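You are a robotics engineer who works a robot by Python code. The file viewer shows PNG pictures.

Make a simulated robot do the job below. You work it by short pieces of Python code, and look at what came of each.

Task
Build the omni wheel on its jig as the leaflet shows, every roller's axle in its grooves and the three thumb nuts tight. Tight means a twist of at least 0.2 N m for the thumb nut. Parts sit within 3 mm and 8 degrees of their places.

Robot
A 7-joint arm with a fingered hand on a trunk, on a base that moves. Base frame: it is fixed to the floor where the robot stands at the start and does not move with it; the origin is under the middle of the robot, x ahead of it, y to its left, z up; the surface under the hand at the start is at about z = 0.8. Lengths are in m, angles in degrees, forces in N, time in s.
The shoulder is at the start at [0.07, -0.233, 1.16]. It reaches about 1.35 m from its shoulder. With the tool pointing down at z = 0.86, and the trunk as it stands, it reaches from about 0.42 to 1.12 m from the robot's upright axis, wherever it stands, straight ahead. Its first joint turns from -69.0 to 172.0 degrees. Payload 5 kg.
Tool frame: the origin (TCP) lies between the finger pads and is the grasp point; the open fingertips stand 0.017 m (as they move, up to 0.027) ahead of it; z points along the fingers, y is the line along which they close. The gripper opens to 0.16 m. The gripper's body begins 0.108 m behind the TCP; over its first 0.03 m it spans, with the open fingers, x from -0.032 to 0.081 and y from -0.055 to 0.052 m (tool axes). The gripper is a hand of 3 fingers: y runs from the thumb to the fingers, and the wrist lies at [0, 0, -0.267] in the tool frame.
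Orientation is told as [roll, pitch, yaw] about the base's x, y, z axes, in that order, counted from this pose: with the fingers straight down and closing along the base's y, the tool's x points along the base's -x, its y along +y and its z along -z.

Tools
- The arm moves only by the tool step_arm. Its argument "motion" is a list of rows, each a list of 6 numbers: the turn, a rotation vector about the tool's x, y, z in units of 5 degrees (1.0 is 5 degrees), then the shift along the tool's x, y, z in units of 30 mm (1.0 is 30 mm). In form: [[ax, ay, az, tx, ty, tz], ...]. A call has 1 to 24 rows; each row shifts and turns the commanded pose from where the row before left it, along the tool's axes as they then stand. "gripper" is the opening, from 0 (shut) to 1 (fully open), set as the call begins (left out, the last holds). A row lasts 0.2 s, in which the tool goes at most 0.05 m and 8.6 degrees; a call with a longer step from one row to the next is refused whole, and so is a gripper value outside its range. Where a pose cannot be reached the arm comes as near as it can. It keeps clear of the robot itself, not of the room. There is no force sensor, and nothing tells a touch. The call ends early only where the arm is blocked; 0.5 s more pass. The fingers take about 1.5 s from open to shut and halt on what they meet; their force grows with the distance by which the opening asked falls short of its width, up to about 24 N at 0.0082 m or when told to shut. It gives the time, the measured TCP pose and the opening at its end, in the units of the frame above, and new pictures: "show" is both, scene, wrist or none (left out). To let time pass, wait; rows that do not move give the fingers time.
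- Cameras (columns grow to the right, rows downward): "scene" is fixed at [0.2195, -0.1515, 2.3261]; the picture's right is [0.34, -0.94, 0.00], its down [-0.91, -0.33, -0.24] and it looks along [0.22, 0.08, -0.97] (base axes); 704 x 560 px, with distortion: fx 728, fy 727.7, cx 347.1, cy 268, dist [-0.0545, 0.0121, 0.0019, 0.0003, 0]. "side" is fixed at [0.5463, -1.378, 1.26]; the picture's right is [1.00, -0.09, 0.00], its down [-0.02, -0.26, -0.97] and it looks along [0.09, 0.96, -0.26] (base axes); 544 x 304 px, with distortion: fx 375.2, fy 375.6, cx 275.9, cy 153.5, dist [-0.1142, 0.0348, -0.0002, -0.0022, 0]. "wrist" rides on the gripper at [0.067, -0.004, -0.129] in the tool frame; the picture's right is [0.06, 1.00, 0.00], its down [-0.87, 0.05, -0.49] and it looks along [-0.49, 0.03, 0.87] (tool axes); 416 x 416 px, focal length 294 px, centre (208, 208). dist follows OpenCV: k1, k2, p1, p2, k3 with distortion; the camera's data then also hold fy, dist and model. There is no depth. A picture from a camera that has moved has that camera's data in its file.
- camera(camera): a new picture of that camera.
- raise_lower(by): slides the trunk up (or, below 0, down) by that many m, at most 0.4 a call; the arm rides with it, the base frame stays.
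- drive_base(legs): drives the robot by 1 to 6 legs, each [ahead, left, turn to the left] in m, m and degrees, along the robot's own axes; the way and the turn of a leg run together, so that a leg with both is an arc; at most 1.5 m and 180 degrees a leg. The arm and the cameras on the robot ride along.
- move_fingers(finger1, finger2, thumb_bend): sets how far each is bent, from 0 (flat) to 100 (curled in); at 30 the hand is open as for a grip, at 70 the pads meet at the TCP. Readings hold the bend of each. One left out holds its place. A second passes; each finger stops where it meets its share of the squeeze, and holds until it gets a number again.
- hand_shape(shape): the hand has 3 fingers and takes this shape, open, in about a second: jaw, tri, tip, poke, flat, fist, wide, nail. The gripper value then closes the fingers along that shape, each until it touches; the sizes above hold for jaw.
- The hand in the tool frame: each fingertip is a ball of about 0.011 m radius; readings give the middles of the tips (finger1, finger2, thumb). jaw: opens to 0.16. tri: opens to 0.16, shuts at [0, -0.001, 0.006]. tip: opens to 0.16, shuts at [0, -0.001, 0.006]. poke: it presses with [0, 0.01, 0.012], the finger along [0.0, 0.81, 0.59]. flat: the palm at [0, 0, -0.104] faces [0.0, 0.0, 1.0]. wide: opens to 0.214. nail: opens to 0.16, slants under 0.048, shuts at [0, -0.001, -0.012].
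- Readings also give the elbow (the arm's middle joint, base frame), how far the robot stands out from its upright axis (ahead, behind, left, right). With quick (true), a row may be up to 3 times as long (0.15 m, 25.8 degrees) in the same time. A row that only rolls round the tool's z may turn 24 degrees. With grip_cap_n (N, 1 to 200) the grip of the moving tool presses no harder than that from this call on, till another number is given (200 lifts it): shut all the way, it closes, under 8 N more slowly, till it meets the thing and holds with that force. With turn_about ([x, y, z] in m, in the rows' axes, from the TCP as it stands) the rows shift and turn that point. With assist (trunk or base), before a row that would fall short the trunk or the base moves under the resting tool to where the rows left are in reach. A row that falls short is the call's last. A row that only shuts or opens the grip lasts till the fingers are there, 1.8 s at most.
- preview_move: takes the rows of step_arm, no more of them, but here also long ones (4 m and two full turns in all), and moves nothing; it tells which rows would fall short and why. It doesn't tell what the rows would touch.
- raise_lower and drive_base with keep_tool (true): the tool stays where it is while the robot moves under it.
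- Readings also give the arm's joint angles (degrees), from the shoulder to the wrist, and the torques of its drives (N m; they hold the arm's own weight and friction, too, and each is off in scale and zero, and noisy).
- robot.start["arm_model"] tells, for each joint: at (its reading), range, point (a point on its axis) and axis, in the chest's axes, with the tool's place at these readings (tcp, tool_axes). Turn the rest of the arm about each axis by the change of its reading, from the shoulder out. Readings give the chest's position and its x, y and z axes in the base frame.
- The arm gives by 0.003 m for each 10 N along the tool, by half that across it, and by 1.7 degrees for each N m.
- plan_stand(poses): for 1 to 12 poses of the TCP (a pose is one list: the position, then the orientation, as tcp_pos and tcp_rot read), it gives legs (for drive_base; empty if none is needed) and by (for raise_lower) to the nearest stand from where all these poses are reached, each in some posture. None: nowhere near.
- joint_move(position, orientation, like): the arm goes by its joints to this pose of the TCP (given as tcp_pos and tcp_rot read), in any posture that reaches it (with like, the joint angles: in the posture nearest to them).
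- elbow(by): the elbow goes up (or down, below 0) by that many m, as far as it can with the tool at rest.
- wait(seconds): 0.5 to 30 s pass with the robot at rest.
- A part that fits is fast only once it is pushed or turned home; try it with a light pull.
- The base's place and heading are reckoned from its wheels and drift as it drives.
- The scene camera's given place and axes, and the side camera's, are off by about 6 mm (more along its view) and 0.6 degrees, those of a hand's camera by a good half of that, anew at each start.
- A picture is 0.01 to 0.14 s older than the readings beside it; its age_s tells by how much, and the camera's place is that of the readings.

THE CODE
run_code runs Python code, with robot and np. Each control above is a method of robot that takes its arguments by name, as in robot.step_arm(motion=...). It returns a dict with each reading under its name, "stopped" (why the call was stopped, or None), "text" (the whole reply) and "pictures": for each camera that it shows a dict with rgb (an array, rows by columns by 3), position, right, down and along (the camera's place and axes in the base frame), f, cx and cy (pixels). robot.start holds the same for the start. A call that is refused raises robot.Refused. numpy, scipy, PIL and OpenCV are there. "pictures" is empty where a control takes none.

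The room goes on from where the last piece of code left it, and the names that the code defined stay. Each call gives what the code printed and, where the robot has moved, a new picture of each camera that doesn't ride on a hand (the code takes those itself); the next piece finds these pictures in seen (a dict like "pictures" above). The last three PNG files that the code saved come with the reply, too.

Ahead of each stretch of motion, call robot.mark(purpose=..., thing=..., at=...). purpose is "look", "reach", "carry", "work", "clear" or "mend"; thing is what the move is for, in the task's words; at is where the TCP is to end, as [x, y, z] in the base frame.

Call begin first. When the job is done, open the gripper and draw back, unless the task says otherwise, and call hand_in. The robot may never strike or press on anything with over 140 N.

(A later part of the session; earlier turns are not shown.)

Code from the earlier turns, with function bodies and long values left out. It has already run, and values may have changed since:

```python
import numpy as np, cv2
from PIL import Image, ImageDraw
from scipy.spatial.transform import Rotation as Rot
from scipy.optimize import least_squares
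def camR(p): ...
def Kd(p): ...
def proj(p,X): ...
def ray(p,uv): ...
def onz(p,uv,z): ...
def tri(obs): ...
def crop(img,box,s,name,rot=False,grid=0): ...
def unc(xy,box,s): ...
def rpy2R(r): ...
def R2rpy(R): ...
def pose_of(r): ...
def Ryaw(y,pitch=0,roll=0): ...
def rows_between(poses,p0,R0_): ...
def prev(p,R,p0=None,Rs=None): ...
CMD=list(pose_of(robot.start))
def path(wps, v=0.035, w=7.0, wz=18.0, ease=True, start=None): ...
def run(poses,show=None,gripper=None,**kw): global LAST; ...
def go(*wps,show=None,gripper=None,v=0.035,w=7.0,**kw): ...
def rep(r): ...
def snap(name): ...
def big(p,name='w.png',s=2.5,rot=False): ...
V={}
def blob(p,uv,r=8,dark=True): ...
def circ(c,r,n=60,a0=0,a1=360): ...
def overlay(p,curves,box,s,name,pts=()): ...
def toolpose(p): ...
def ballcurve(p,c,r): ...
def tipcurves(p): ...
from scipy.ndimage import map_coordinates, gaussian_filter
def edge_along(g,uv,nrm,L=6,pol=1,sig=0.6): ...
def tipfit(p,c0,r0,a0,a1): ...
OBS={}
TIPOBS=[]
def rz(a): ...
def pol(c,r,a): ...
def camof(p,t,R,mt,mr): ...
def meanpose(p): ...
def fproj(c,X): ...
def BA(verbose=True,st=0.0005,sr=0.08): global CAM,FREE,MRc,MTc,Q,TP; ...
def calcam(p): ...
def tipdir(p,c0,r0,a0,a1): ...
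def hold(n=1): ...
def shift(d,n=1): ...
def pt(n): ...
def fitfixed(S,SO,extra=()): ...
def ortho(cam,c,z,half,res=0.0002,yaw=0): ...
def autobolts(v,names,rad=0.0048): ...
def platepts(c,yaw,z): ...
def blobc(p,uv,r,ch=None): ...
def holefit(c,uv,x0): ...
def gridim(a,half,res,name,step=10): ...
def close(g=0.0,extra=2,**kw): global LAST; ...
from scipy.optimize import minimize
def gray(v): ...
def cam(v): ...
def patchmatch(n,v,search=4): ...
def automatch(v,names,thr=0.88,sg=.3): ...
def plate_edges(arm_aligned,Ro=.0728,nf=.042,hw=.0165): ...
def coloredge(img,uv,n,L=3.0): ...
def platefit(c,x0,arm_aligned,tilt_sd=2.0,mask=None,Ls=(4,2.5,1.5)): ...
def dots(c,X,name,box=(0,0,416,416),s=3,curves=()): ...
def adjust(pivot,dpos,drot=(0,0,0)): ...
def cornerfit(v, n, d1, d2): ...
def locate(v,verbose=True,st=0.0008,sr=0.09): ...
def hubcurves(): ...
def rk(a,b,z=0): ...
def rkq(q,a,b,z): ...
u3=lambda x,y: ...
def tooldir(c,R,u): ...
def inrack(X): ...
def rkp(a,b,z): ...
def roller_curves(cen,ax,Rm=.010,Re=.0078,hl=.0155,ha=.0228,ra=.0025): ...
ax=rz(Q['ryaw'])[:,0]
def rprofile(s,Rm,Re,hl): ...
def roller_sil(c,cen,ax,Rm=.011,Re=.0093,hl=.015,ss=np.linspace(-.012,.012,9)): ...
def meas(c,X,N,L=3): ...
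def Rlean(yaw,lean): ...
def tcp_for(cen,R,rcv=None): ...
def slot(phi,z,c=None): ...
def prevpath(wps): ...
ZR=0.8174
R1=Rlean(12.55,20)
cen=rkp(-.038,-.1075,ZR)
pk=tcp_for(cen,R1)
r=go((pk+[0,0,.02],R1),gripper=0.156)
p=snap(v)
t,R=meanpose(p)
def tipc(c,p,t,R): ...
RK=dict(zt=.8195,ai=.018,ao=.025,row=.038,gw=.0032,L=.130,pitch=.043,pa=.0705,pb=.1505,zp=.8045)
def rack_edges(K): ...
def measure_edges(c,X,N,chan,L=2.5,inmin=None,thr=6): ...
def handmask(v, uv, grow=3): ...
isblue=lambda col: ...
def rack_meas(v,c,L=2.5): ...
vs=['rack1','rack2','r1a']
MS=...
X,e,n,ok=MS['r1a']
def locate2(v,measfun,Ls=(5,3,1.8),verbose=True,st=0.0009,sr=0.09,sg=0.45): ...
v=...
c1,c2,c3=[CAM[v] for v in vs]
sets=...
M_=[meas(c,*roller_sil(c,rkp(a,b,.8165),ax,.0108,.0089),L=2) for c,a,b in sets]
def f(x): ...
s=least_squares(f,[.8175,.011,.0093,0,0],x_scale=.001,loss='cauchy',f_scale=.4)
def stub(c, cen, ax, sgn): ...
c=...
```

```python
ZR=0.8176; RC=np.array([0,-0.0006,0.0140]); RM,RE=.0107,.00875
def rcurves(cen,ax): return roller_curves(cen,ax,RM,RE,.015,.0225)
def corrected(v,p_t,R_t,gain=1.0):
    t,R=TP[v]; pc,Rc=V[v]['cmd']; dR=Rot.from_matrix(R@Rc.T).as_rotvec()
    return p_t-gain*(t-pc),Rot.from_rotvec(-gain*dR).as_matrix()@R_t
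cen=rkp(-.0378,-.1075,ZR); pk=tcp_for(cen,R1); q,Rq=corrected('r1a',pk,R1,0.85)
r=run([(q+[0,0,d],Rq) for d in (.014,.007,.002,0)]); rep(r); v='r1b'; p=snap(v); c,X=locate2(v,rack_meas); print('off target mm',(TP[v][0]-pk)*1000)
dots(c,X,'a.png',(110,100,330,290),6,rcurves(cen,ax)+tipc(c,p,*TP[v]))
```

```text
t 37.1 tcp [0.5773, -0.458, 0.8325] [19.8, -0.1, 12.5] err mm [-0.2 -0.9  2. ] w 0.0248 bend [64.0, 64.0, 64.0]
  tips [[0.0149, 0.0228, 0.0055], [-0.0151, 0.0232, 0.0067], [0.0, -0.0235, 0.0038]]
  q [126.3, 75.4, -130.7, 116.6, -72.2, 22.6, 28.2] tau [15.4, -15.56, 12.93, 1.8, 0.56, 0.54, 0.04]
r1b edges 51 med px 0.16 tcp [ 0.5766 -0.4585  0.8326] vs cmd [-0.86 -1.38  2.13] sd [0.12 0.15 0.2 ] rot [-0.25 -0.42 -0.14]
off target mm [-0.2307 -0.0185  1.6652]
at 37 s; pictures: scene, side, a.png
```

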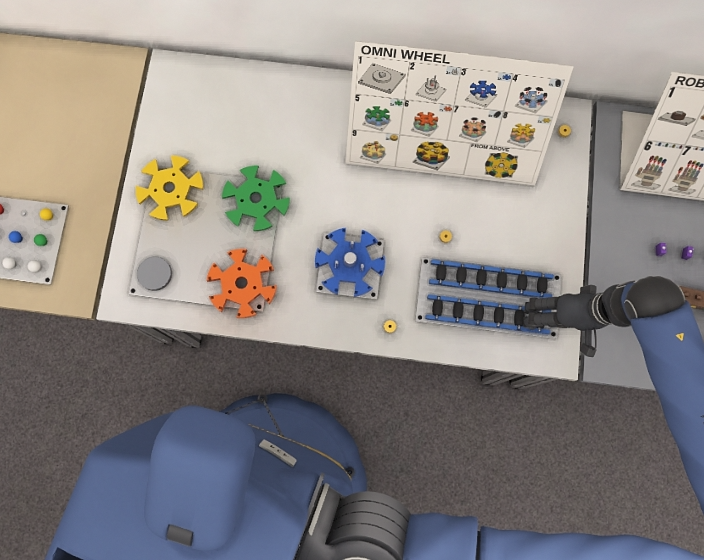

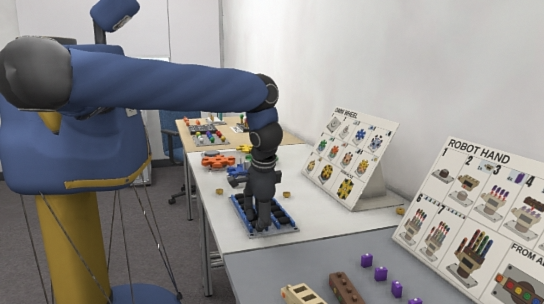

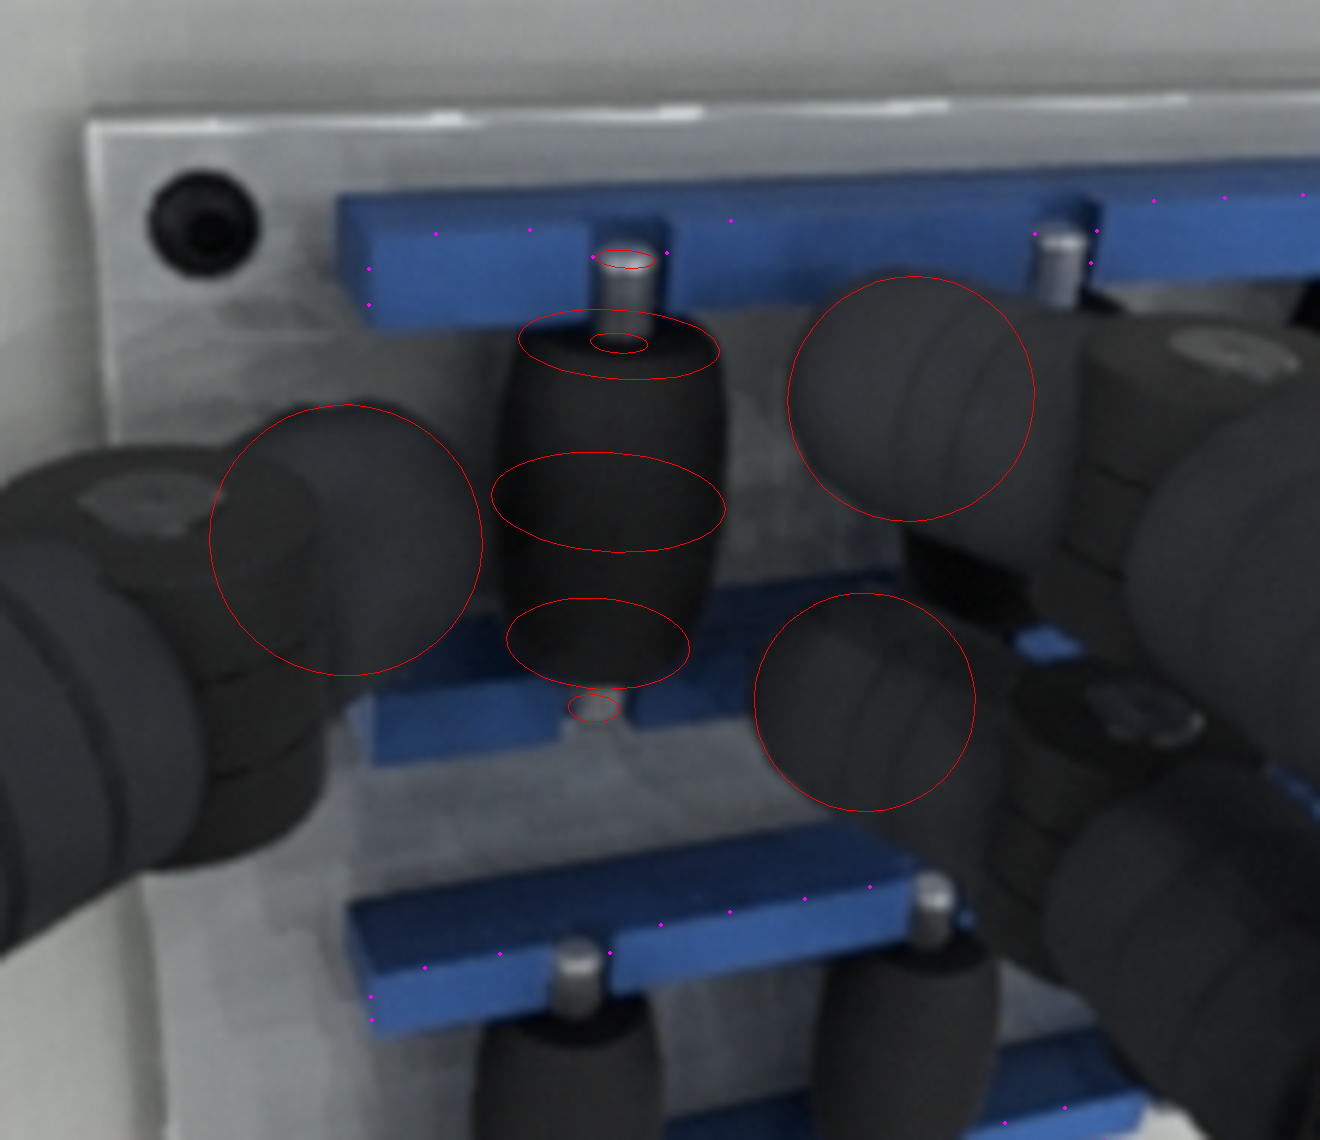

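```python
r=run(shift((0,0,-0.0013))); rep(r); v='r1c'; p=snap(v); c,X=locate2(v,rack_meas); print('off target mm',(TP[v][0]-pk)*1000)
a=np.hstack([V[k]['rgb'][130:240,130:280] for k in ('r1b','r1c')]); a=(255*(a/255.)**0.55).astype(np.uint8); Image.fromarray(a).resize((1500,550),Image.BICUBIC).save('a.png')
```

```text
t 37.6 tcp [0.5775, -0.458, 0.8321] [19.7, -0.1, 12.5] err mm [ 0.  -0.9  2.9] w 0.0247 bend [64.0, 64.0, 64.0]
  tips [[0.0149, 0.0228, 0.0055], [-0.0151, 0.0232, 0.0067], [-0.0004, -0.0231, 0.0041]]
  q [126.2, 75.4, -130.7, 116.6, -72.2, 22.5, 28.2] tau [14.32, -15.81, 11.59, 1.03, 0.67, 0.37, 0.04]
r1c edges 51 med px 0.14 tcp [ 0.5767 -0.4586  0.8322] vs cmd [-0.73 -1.43  3.03] sd [0.11 0.15 0.2 ] rot [-0.33 -0.44 -0.18]
off target mm [-0.0958 -0.062   1.265 ]
at 38 s; pictures: scene, side, a.png
```

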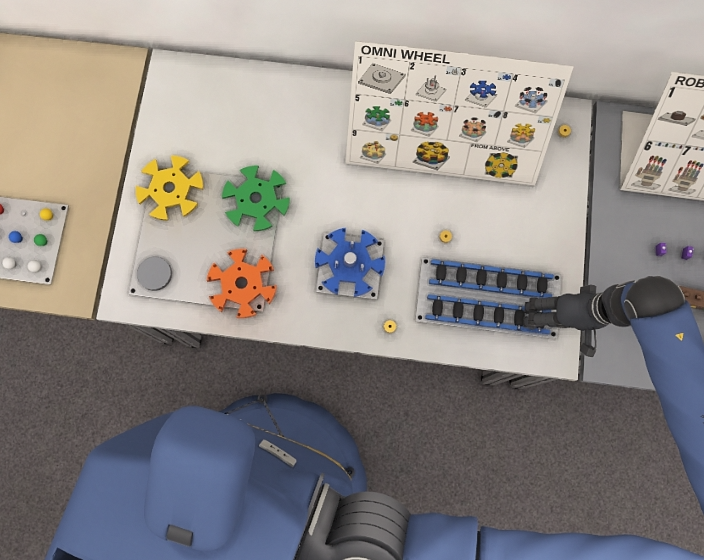

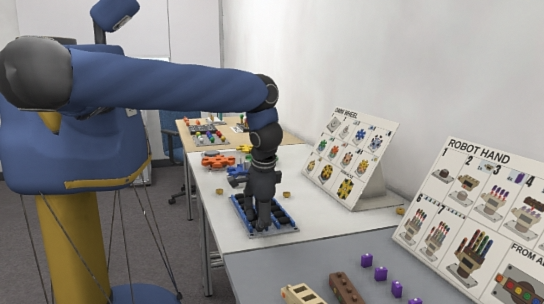

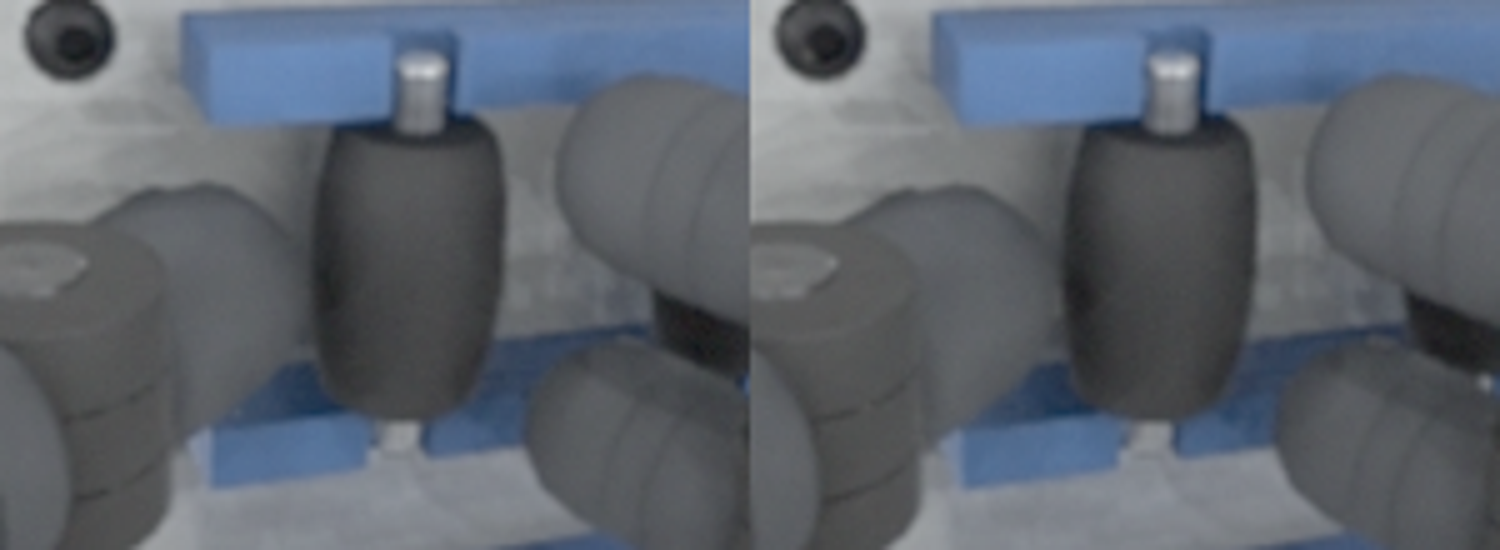

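```python
RC=np.array([0,-0.00055,0.0146]); R1=Rlean(12.55,16); pk=tcp_for(cen,R1); q,Rq=corrected('r1a',pk,R1,0.9)
r=run([(q,Rq)]); rep(r); v='r1d'; p=snap(v); c,X=locate2(v,rack_meas); print('off target mm',(TP[v][0]-pk)*1000)
r=close(grip_cap_n=8,extra=0); rep(r); v='r1e'; p=snap(v); c,X=locate2(v,rack_meas)
def bright(a): return (255*(a/255.)**0.6).astype(np.uint8)
a=np.hstack([V[k]['rgb'][130:240,130:280] for k in ('r1d','r1e')]); Image.fromarray(bright(a)).resize((1500,550),Image.BICUBIC).save('a.png')
```

```text
t 38.2 tcp [0.5758, -0.4557, 0.8333] [16.0, 0.3, 12.9] err mm [-1.5  0.7  2. ] w 0.0242 bend [64.0, 64.0, 64.0]
  tips [[0.0149, 0.0228, 0.0055], [-0.0151, 0.0232, 0.0067], [0.0, -0.0248, 0.0054]]
  q [126.4, 74.1, -130.4, 118.2, -73.6, 19.7, 29.9] tau [17.24, -15.09, 13.18, 0.63, 0.04, 0.28, -0.11]
r1d edges 54 med px 0.18 tcp [ 0.5763 -0.4572  0.833 ] vs cmd [-1.05 -0.89  1.68] sd [0.13 0.13 0.2 ] rot [-0.05 -0.01  0.14]
off target mm [-0.3887  0.5564  1.1883]
t 38.9 tcp [0.5756, -0.4565, 0.8328] [16.3, 0.2, 12.9] err mm [-1.7 -0.1  1.5] w 0.0125 bend [66.0, 66.0, 67.0]
  tips [[0.0152, 0.0179, 0.007], [-0.0154, 0.0181, 0.0074], [0.0005, -0.0184, 0.0053]]
  q [126.5, 74.2, -130.4, 118.0, -73.6, 20.0, 29.7] tau [15.56, -15.48, 11.71, 1.24, 0.0, -0.3, -0.07]
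r1e edges 52 med px 0.14 tcp [ 0.5757 -0.4577  0.8342] vs cmd [-1.61 -1.35  2.9 ] sd [0.14 0.15 0.2 ] rot [0.22 0.01 0.29]
at 39 s; pictures: scene, side, a.png
```

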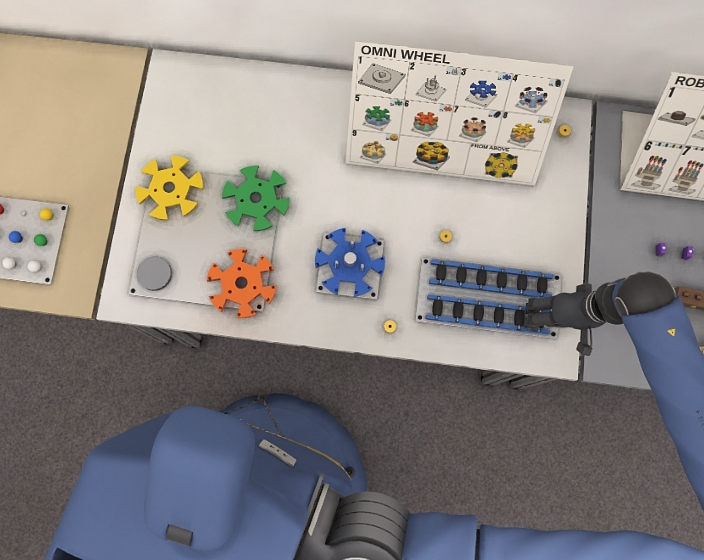

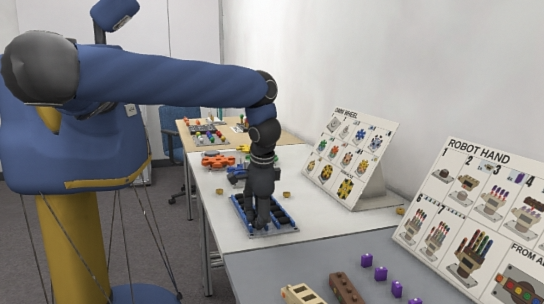

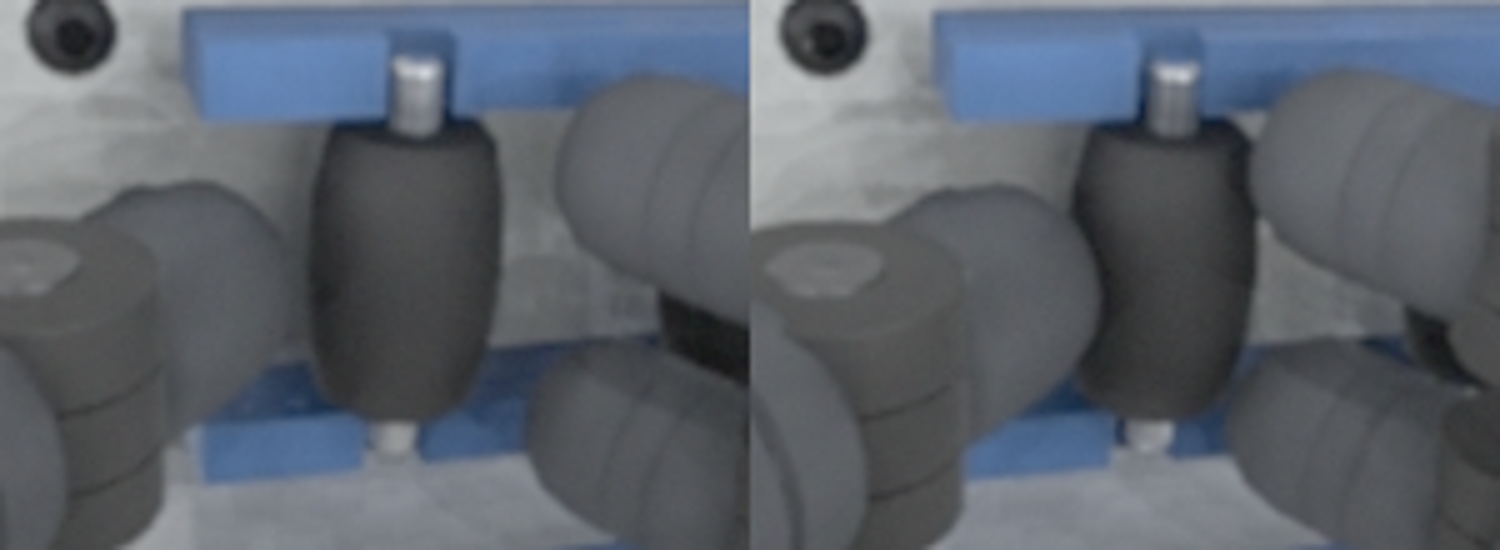

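```python
v='r1f'; p=snap(v); c,X=locate2(v,rack_meas)
a=np.hstack([V[k]['rgb'][130:240,150:280] for k in ('r1e','r1f')]); Image.fromarray(bright(a)).resize((1560,660),Image.BICUBIC).save('a.png')
crop(bright(seen['scene']['rgb']),(510,280,600,345),16,'b.png')
crop(bright(seen['side']['rgb']),(235,190,295,240),20,'c.png')
t,R=TP[v]
for f_ in p['fingertips']: print(inrack(t+R@np.array(f_))-[-37.8,-107.5,817.6])
```

```text
r1f edges 49 med px 0.15 tcp [ 0.5756 -0.4574  0.8343] vs cmd [-1.69 -1.07  3.04] sd [0.13 0.13 0.19] rot [0.22 0.   0.23]
[-16.3  16.1  15.1]
[14.3 16.7 14.7]
[ -1.4 -19.1   6.5]
at 39 s; pictures: a.png, b.png, c.png
```

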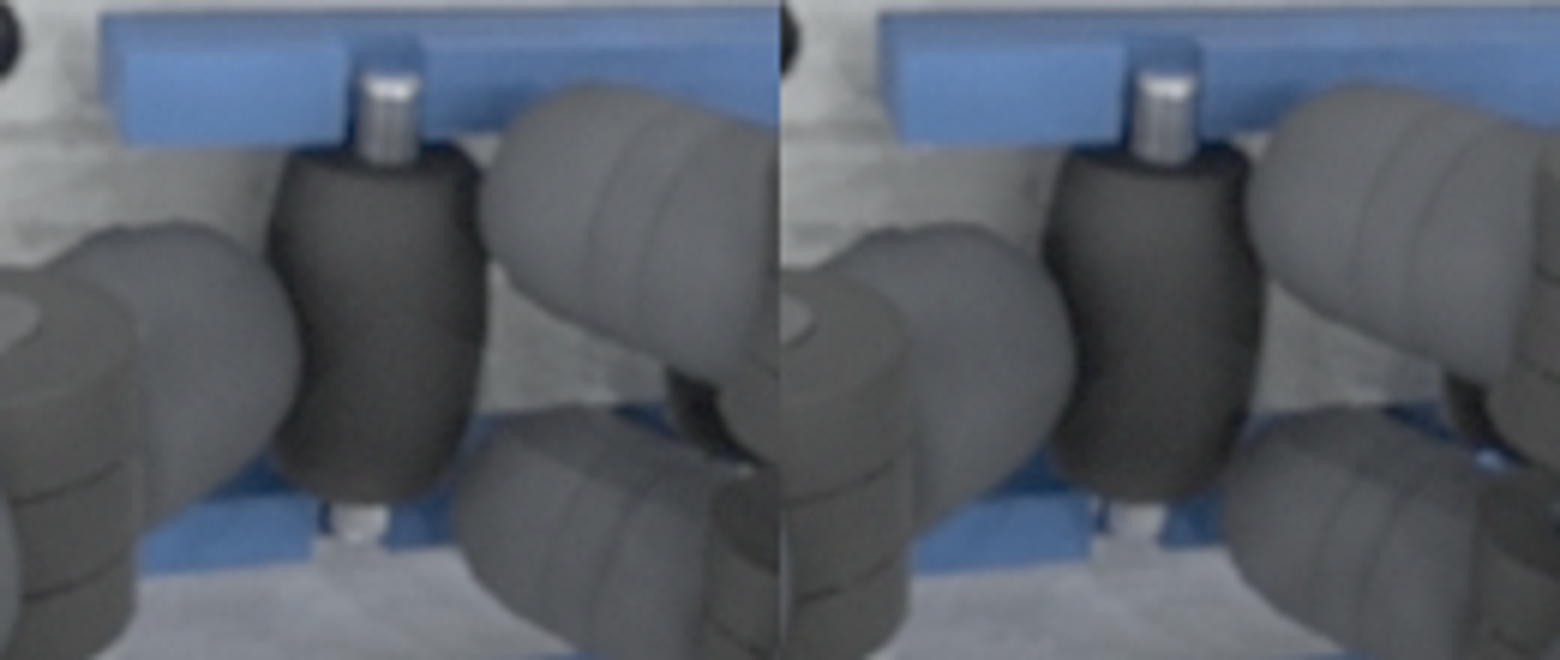

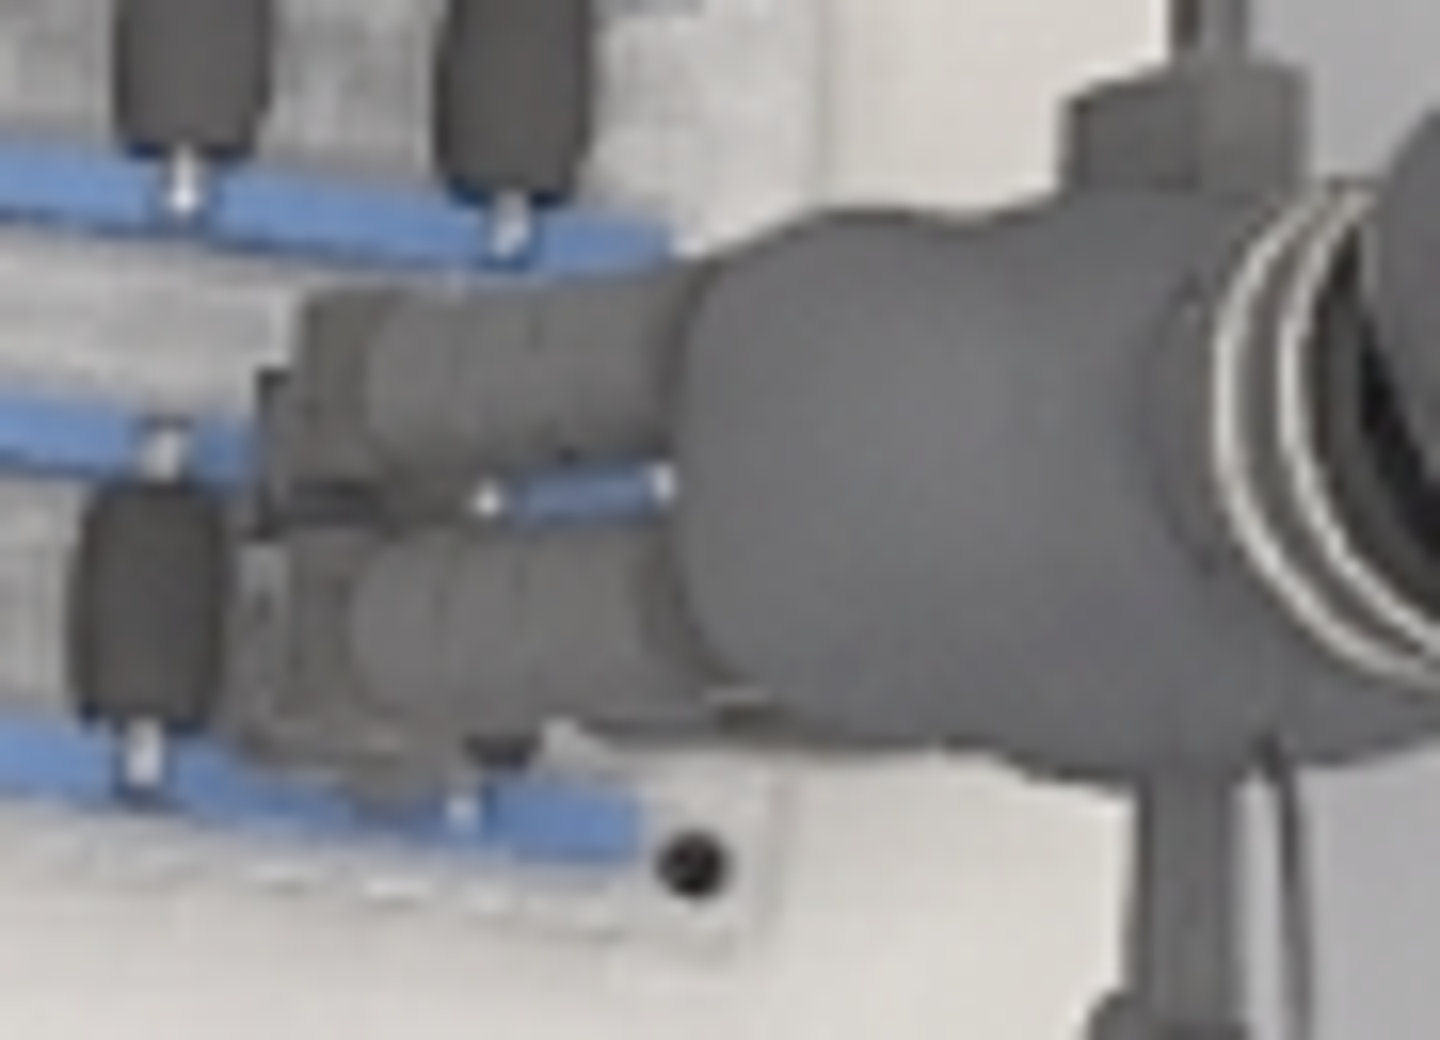

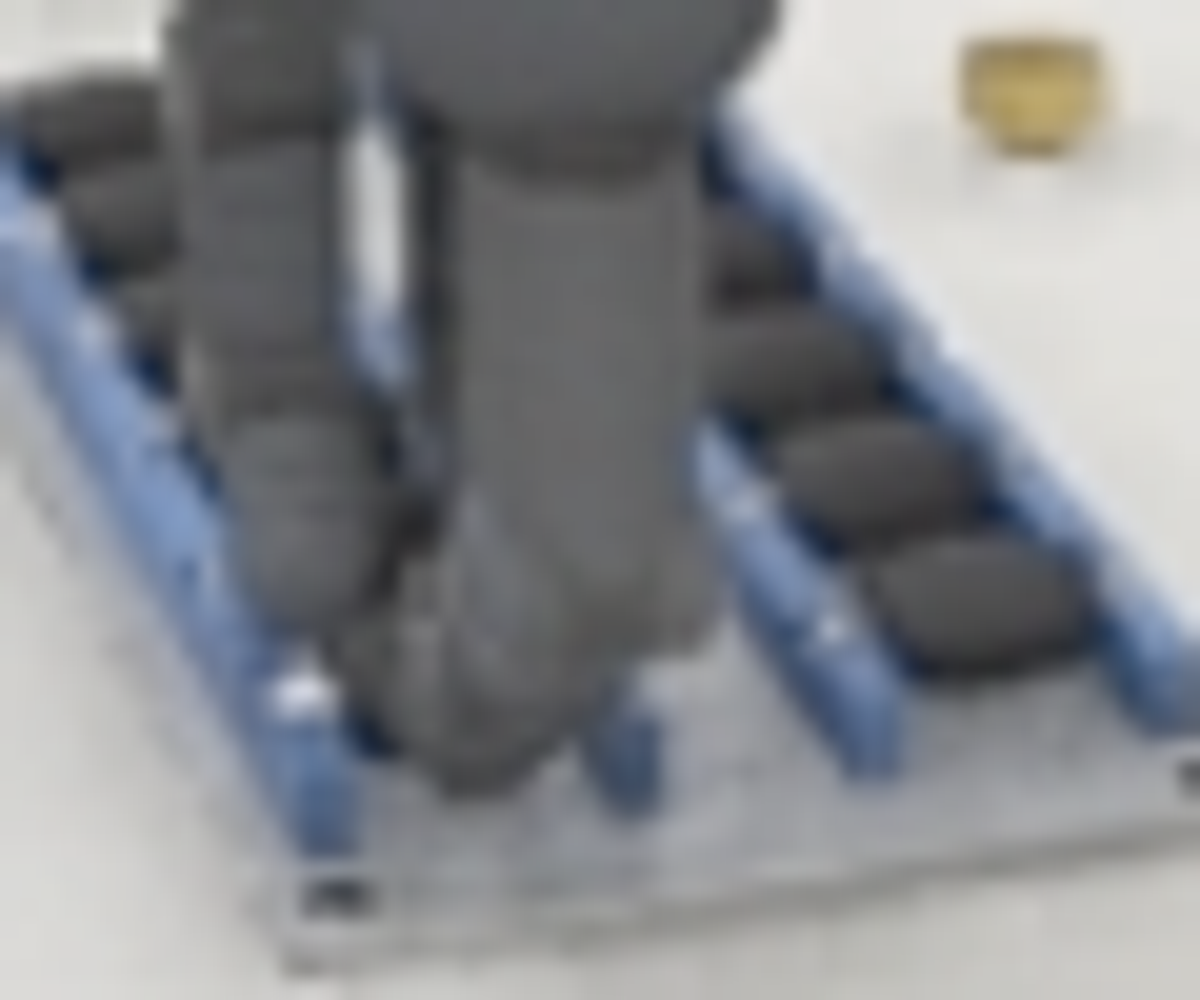

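```python
robot.mark(purpose='carry',thing='roller',at=[float(u) for u in tcp_for(slot(312.85,.8467),Rlean(42.85,19))])
r=run([(CMD[0]+[0,0,d],CMD[1].copy()) for d in (.002,.004,.0065)]); rep(r); v='r1g'; p=snap(v); c,X=locate2(v,rack_meas)
a=np.hstack([V[k]['rgb'][130:240,150:280] for k in ('r1f','r1g')]); Image.fromarray(bright(a)).resize((1560,660),Image.BICUBIC).save('a.png')
```

```text
t 40.2 tcp [0.5764, -0.4563, 0.8376] [16.0, 0.2, 12.7] err mm [-0.9  0.1 -0.2] w 0.0084 bend [70.0, 69.0, 66.0]
  tips [[0.0159, 0.0112, 0.0067], [-0.0147, 0.0119, 0.0065], [0.0005, -0.0184, 0.0053]]
  q [126.8, 74.3, -130.0, 118.4, -74.0, 19.8, 30.3] tau [18.05, -15.58, 13.41, 0.93, 0.47, 0.47, 0.08]
r1g edges 50 med px 0.15 tcp [ 0.5763 -0.4576  0.8378] vs cmd [-1.06 -1.21  0.02] sd [0.14 0.15 0.2 ] rot [-0.11 -0.23  0.04]
at 40 s; pictures: scene, side, a.png
```

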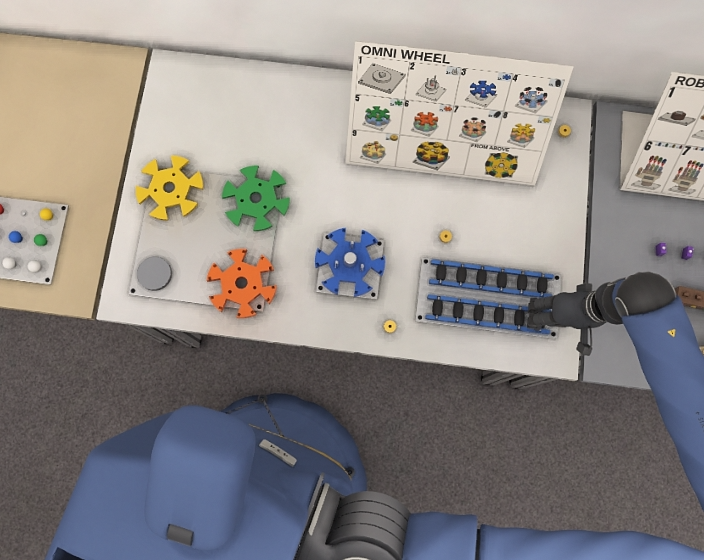

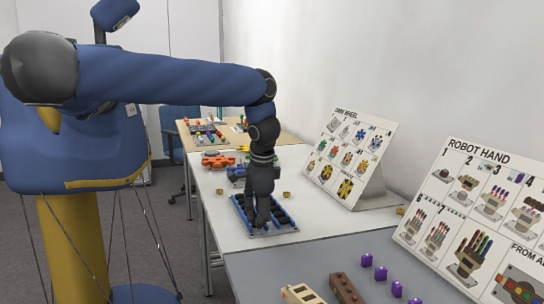

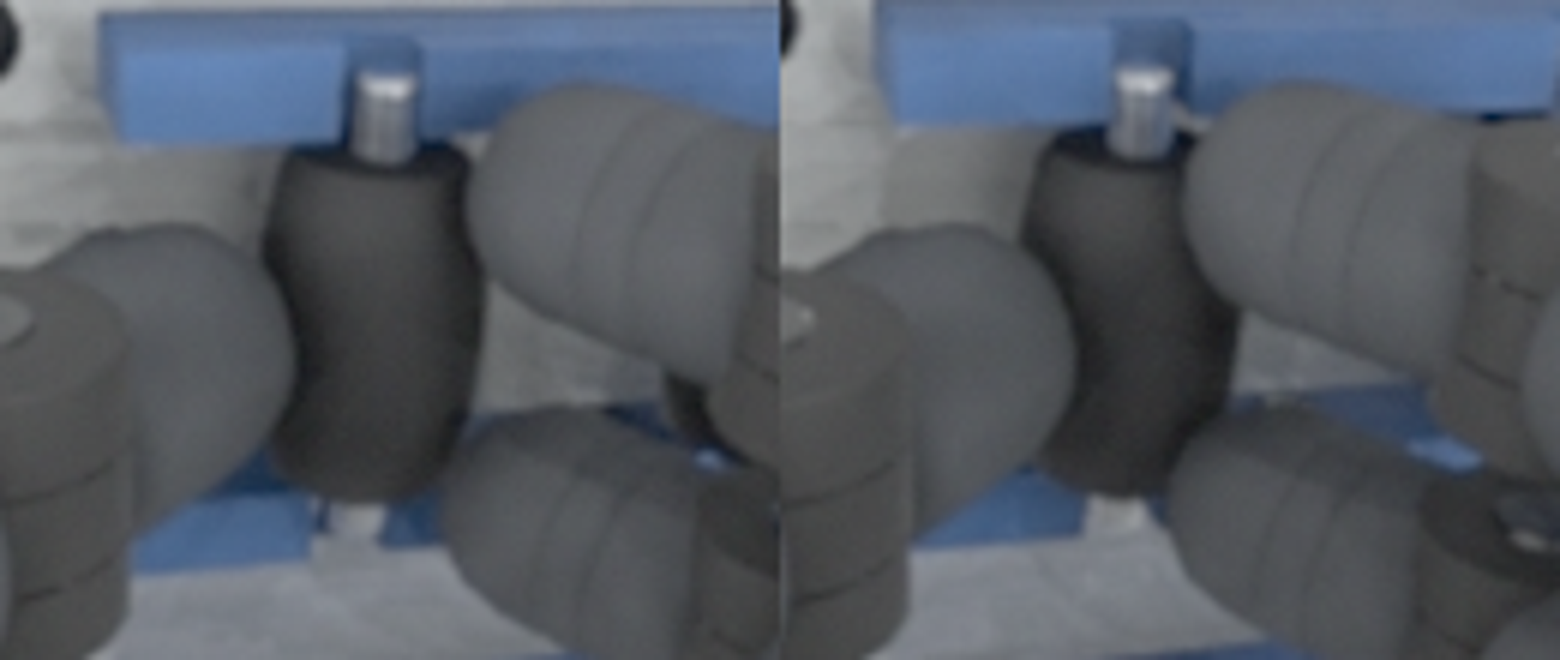

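```python
robot.mark(purpose='mend',thing='roller',at=[float(u) for u in pk])
RC=np.array([0,0.0012,0.0146]); pk=tcp_for(cen,R1)
off=np.array([-.00105,-.001,.0013])
r=run(shift((0,0,-0.003)))
r=run(hold(2)+[(pk-off,CMD[1].copy())],gripper=0.1375); rep(r); v='r1h'; p=snap(v); c,X=locate2(v,rack_meas); print('off target mm',(TP[v][0]-pk)*1000)
t,R=TP[v]
for f_ in p['fingertips']: print(inrack(t+R@np.array(f_))-[-37.8,-107.5,817.6])
c=dict(c); c['rgb']=bright(c['rgb']); dots(c,X,'a.png',(110,100,330,290),6,rcurves(cen,ax)+tipc(c,p,*TP[v]))
```

```text
t 42.5 tcp [0.5761, -0.4596, 0.8321] [16.2, 0.2, 12.8] err mm [-2.  -1.2  2.1] w 0.0231 bend [64.0, 65.0, 64.0]
  tips [[0.015, 0.0218, 0.0067], [-0.0149, 0.0217, 0.0057], [0.0004, -0.0242, 0.0045]]
  q [126.1, 74.4, -130.1, 117.9, -73.6, 19.7, 29.7] tau [14.71, -15.24, 12.85, 1.59, 0.17, -0.23, -0.09]
r1h edges 48 med px 0.16 tcp [ 0.5768 -0.4594  0.8328] vs cmd [-1.27 -1.01  2.77] sd [0.12 0.14 0.2 ] rot [ 0.06 -0.13  0.06]
off target mm [-0.2162 -0.0068  1.4719]
[-15.3  17.6  14.8]
[14.6 17.3 15.7]
[ -0.6 -27.1   4.1]
at 42 s; pictures: scene, side, a.png
```

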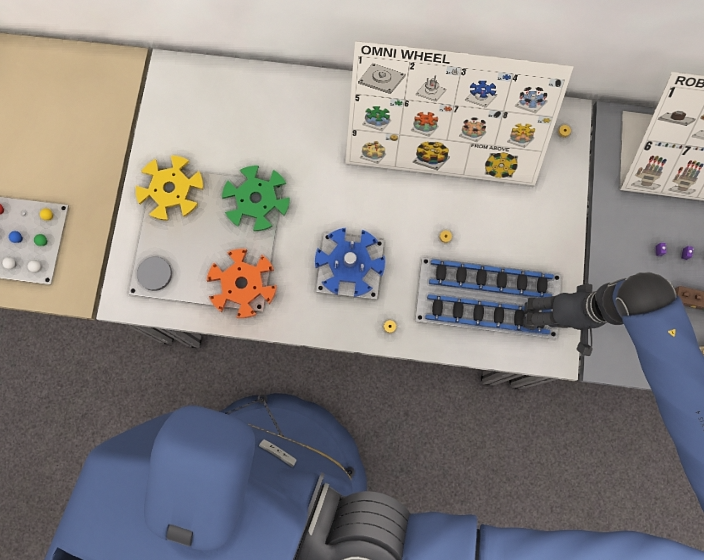

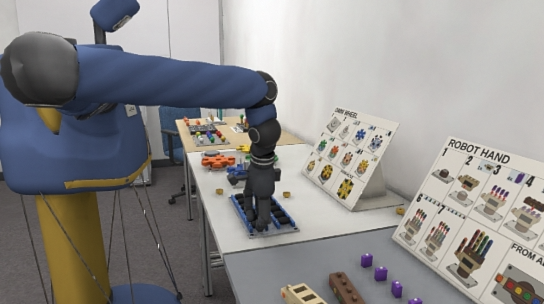

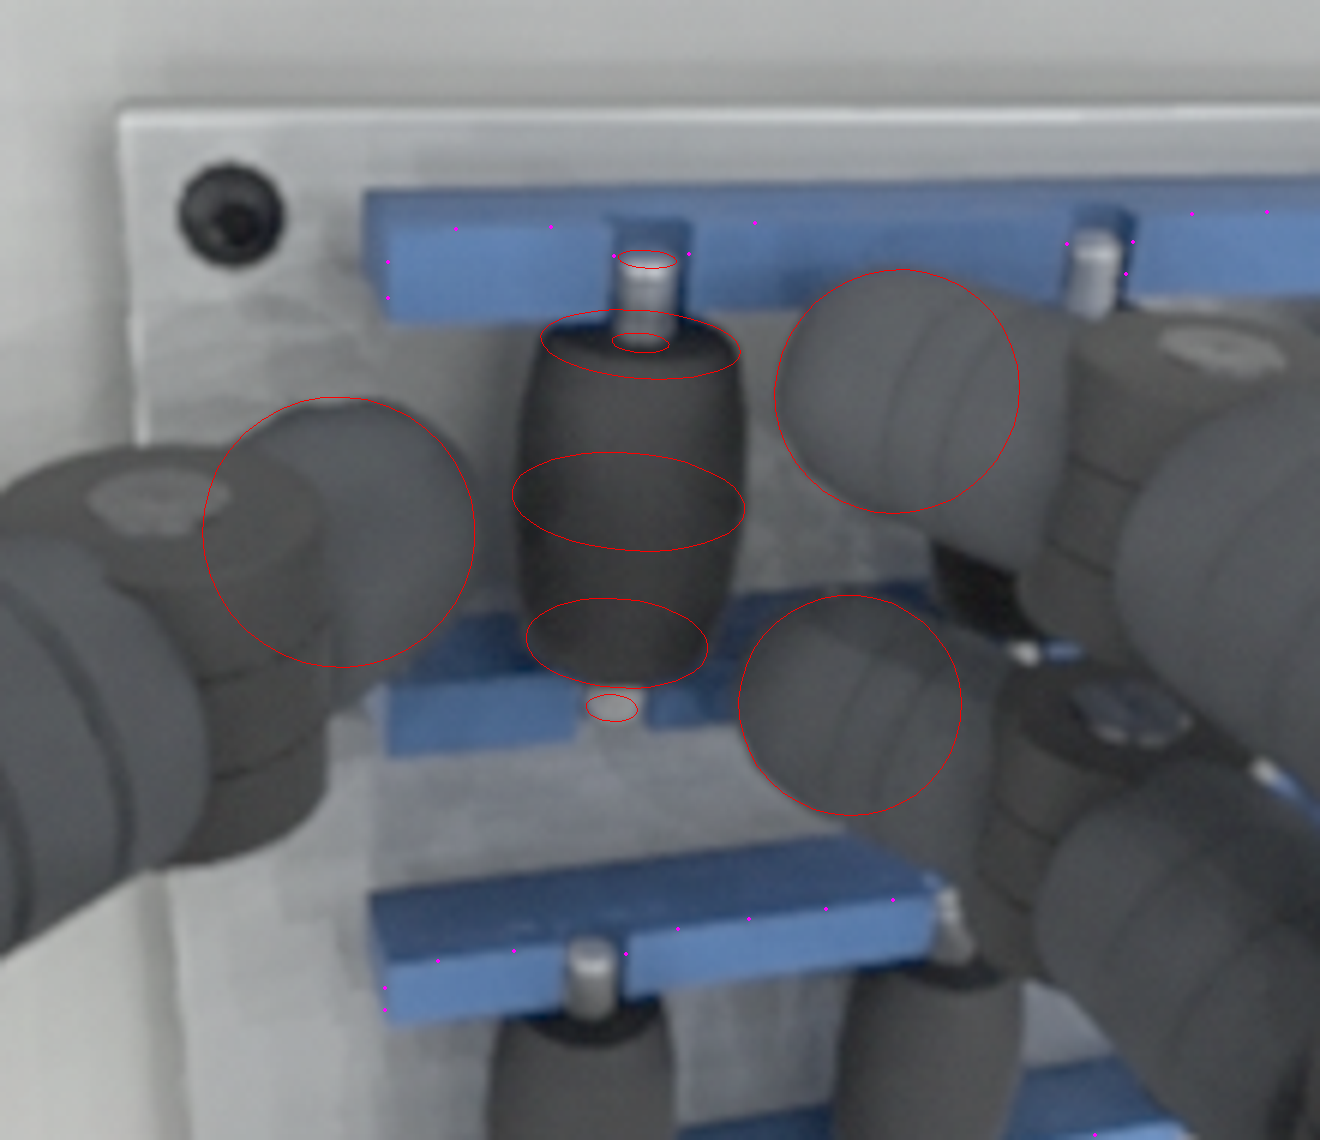

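```python
def shiftof(v0,v1,u,h=9,srch=8):
    g0,g1=gray(v0),gray(v1); ys,xs=np.mgrid[-h:h+1,-h:h+1]; t=map_coordinates(g0,[ys+u[1],xs+u[0]],order=1); t=(t-t.mean())/t.std()
    def ncc(d):
        w=map_coordinates(g1,[ys+u[1]+d[1],xs+u[0]+d[0]],order=3); return -np.mean(t*(w-w.mean()))/w.std()
    best=min((ncc((i,j)),i,j) for i in range(-srch,srch+1,1) for j in (-1,0,1))
    s=minimize(ncc,best[1:],method='Nelder-Mead',options=dict(xatol=.02,initial_simplex=np.array(best[1:])+np.array([[0,0],[.5,0],[0,.5]]))); return s.x.round(2)
for v in ['r1b','r1c','r1d','r1f','r1h']:
    print(v,'thDIP',shiftof('r1a',v,(133,183),12,14),'thPIP',shiftof('r1a',v,(55,220),16,10),'f1DIP',shiftof('r1a',v,(316,159),12,14),'f2DIP',shiftof('r1a',v,(301,219),10,14))
# table height from its right edge and from the leaflet's foot
for v,pts in [('rack2',[(173,40),(187,150),(215,400)]),('r1a',[(15,135),(60,340),(115,570)]),('rack1',[(3,560),(12,595),(18,615)])]:
    c=CAM[v]; uv=np.array([u3(*q_) for q_ in pts]); e,st=edge_along(gray(v),uv,[np.array([1.,-.2])/1.02]*3,L=5,pol=1)
    print(v,[ [inrack(X)[1] for X in onz(c,e,z)] for z in (.795,.80,.805)])
X,e=tri([(CAM['hub1'],u3(738,702)),(CAM['jig1'],unc((552,746),(0,0),2.5)),(CAM['hub9'],u3(683,949)),(CAM['hub8'],u3(700,1146)),(CAM['start'],unc((808,428),(0,0),2.5))]); print(X,e)
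crop(bright(V['r1h']['rgb']),(100,140,190,230),8,'a.png'); crop(bright(V['rack1']['rgb']),(230,135,330,260),8,'b.png')
```

```text
r1b thDIP [ 0.3  -0.16] thPIP [ 1.51 -0.16] f1DIP [17.37  3.36] f2DIP [ 1.07 -0.07]
r1c thDIP [0.24 0.01] thPIP [ 1.   -0.21] f1DIP [17.75  3.49] f2DIP [ 1.11 -0.05]
r1d thDIP [-0.34 -0.77] thPIP [ 1.8  -0.26] f1DIP [22.71  5.36] f2DIP [0.49 0.11]
r1f thDIP [ 9.45 -0.07] thPIP [10.71 -0.95] f1DIP [-16.65  -1.94] f2DIP [-12.4   -0.93]
r1h thDIP [ 2.11 -0.33] thPIP [ 2.84 -0.26] f1DIP [23.4   6.68] f2DIP [-1.39  0.1 ]
rack2 [[np.float64(-201.5), np.float64(-201.5), np.float64(-203.0)], [np.float64(-199.4), np.float64(-199.4), np.float64(-200.8)], [np.float64(-197.2), np.float64(-197.2), np.float64(-198.6)]]
r1a [[np.float64(-200.8), np.float64(-200.7), np.float64(-200.7)], [np.float64(-199.7), np.float64(-199.6), np.float64(-199.7)], [np.float64(-198.7), np.float64(-198.6), np.float64(-198.7)]]
rack1 [[np.float64(-202.2), np.float64(-203.1), np.float64(-203.2)], [np.float64(-198.4), np.float64(-199.3), np.float64(-199.5)], [np.float64(-194.7), np.float64(-195.6), np.float64(-195.7)]]
[0.7738 0.048  0.7992] [array([-0.32,  0.17]), array([0.49, 0.05]), array([0.32, 0.22]), array([0.33, 0.22]), array([-0.84, -0.21])]
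at 42 s; pictures: a.png, b.png
```

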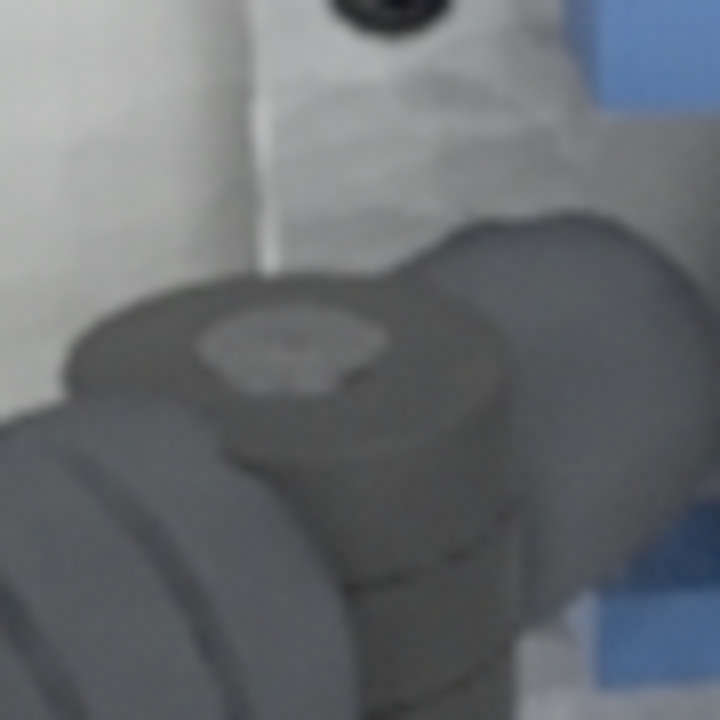

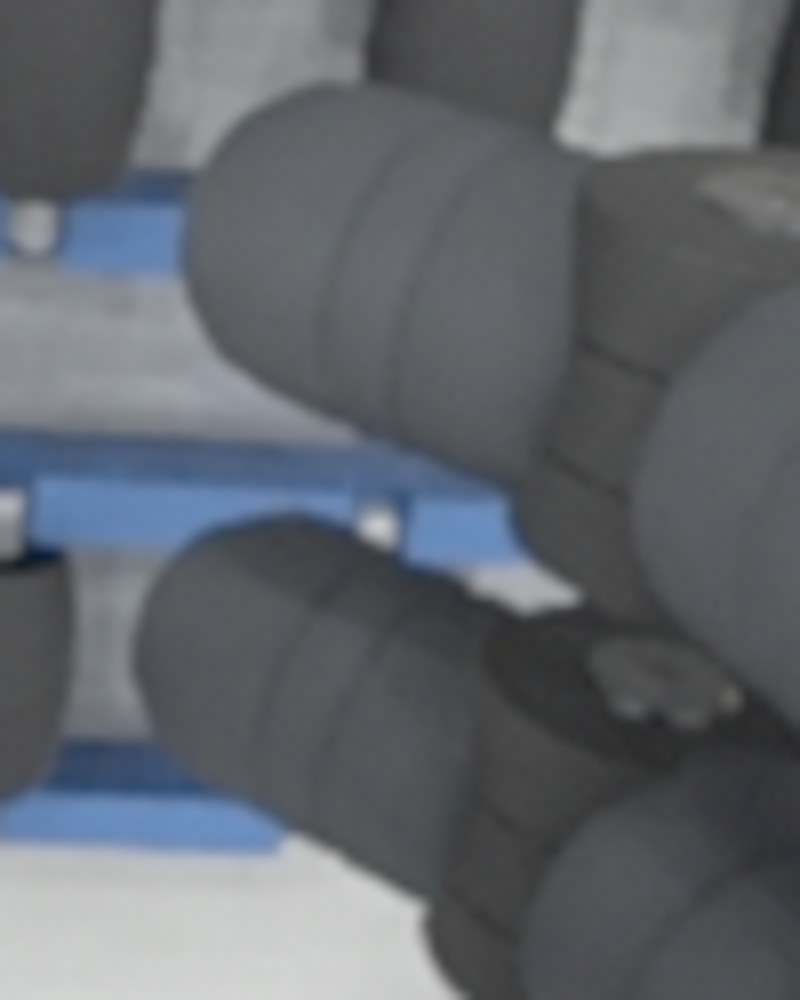

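```python
LP=20.5; RC=np.array([0,0.00106,0.0172]); R1=Rlean(12.55,LP); pk=tcp_for(cen,R1)
off=np.array([-.00105,-.0012,.0003])
r=run([(pk-off,R1)]); rep(r); v='r1i'; p=snap(v); c,X=locate2(v,rack_meas); print('off target mm',(TP[v][0]-pk)*1000)
def reltips(v,cen):
    t,R=TP[v]; print('  tips rel',[ (rz(Q['ryaw']).T@(t+R@np.array(f_)-cen)*1000).round(1).tolist() for f_ in V[v]['fingertips']])
reltips(v,cen)
r=close(grip_cap_n=8,extra=2); rep(r); v='r1j'; p=snap(v); c,X=locate2(v,rack_meas); reltips(v,cen)
a=np.hstack([V[k]['rgb'][130:240,150:280] for k in ('r1i','r1j')]); Image.fromarray(bright(a)).resize((1560,660),Image.BICUBIC).save('a.png')
```

```text
t 43.2 tcp [0.5777, -0.4602, 0.8327] [20.1, -0.2, 12.6] err mm [-0.8 -0.2 -0.3] w 0.0232 bend [65.0, 64.0, 64.0]
  tips [[0.0146, 0.0203, 0.0062], [-0.0149, 0.0217, 0.0057], [0.0004, -0.0242, 0.0045]]
  q [125.6, 75.9, -129.7, 116.4, -72.7, 22.7, 27.5] tau [16.89, -15.42, 14.32, 0.57, 0.51, 0.65, 0.01]
r1i edges 54 med px 0.15 tcp [ 0.5768 -0.4616  0.8328] vs cmd [-1.65 -1.59 -0.24] sd [0.13 0.14 0.2 ] rot [-0.32 -0.35  0.15]
off target mm [-0.5973 -0.3854 -0.5387]
  tips rel [[-15.3, 13.9, 16.3], [14.2, 15.1, 17.4], [-0.9, -28.4, 2.7]]
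t 45.0 tcp [0.5776, -0.4603, 0.8331] [20.2, -0.2, 12.6] err mm [-0.9 -0.3  0.1] w 0.0106 bend [67.0, 67.0, 68.0]
  tips [[0.0153, 0.0167, 0.0057], [-0.0151, 0.0169, 0.0057], [0.0003, -0.0154, 0.0045]]
  q [125.6, 75.9, -129.7, 116.3, -72.7, 22.8, 27.5] tau [17.43, -14.91, 14.09, 1.46, 0.53, 0.65, 0.0]
r1j edges 49 med px 0.13 tcp [ 0.5769 -0.4609  0.8333] vs cmd [-1.57 -0.88  0.24] sd [0.13 0.19 0.21] rot [-0.25 -0.32  0.09]
  tips rel [[-15.8, 11.0, 16.0], [14.6, 11.3, 16.2], [-0.7, -19.5, 6.1]]
at 45 s; pictures: scene, side, a.png
```

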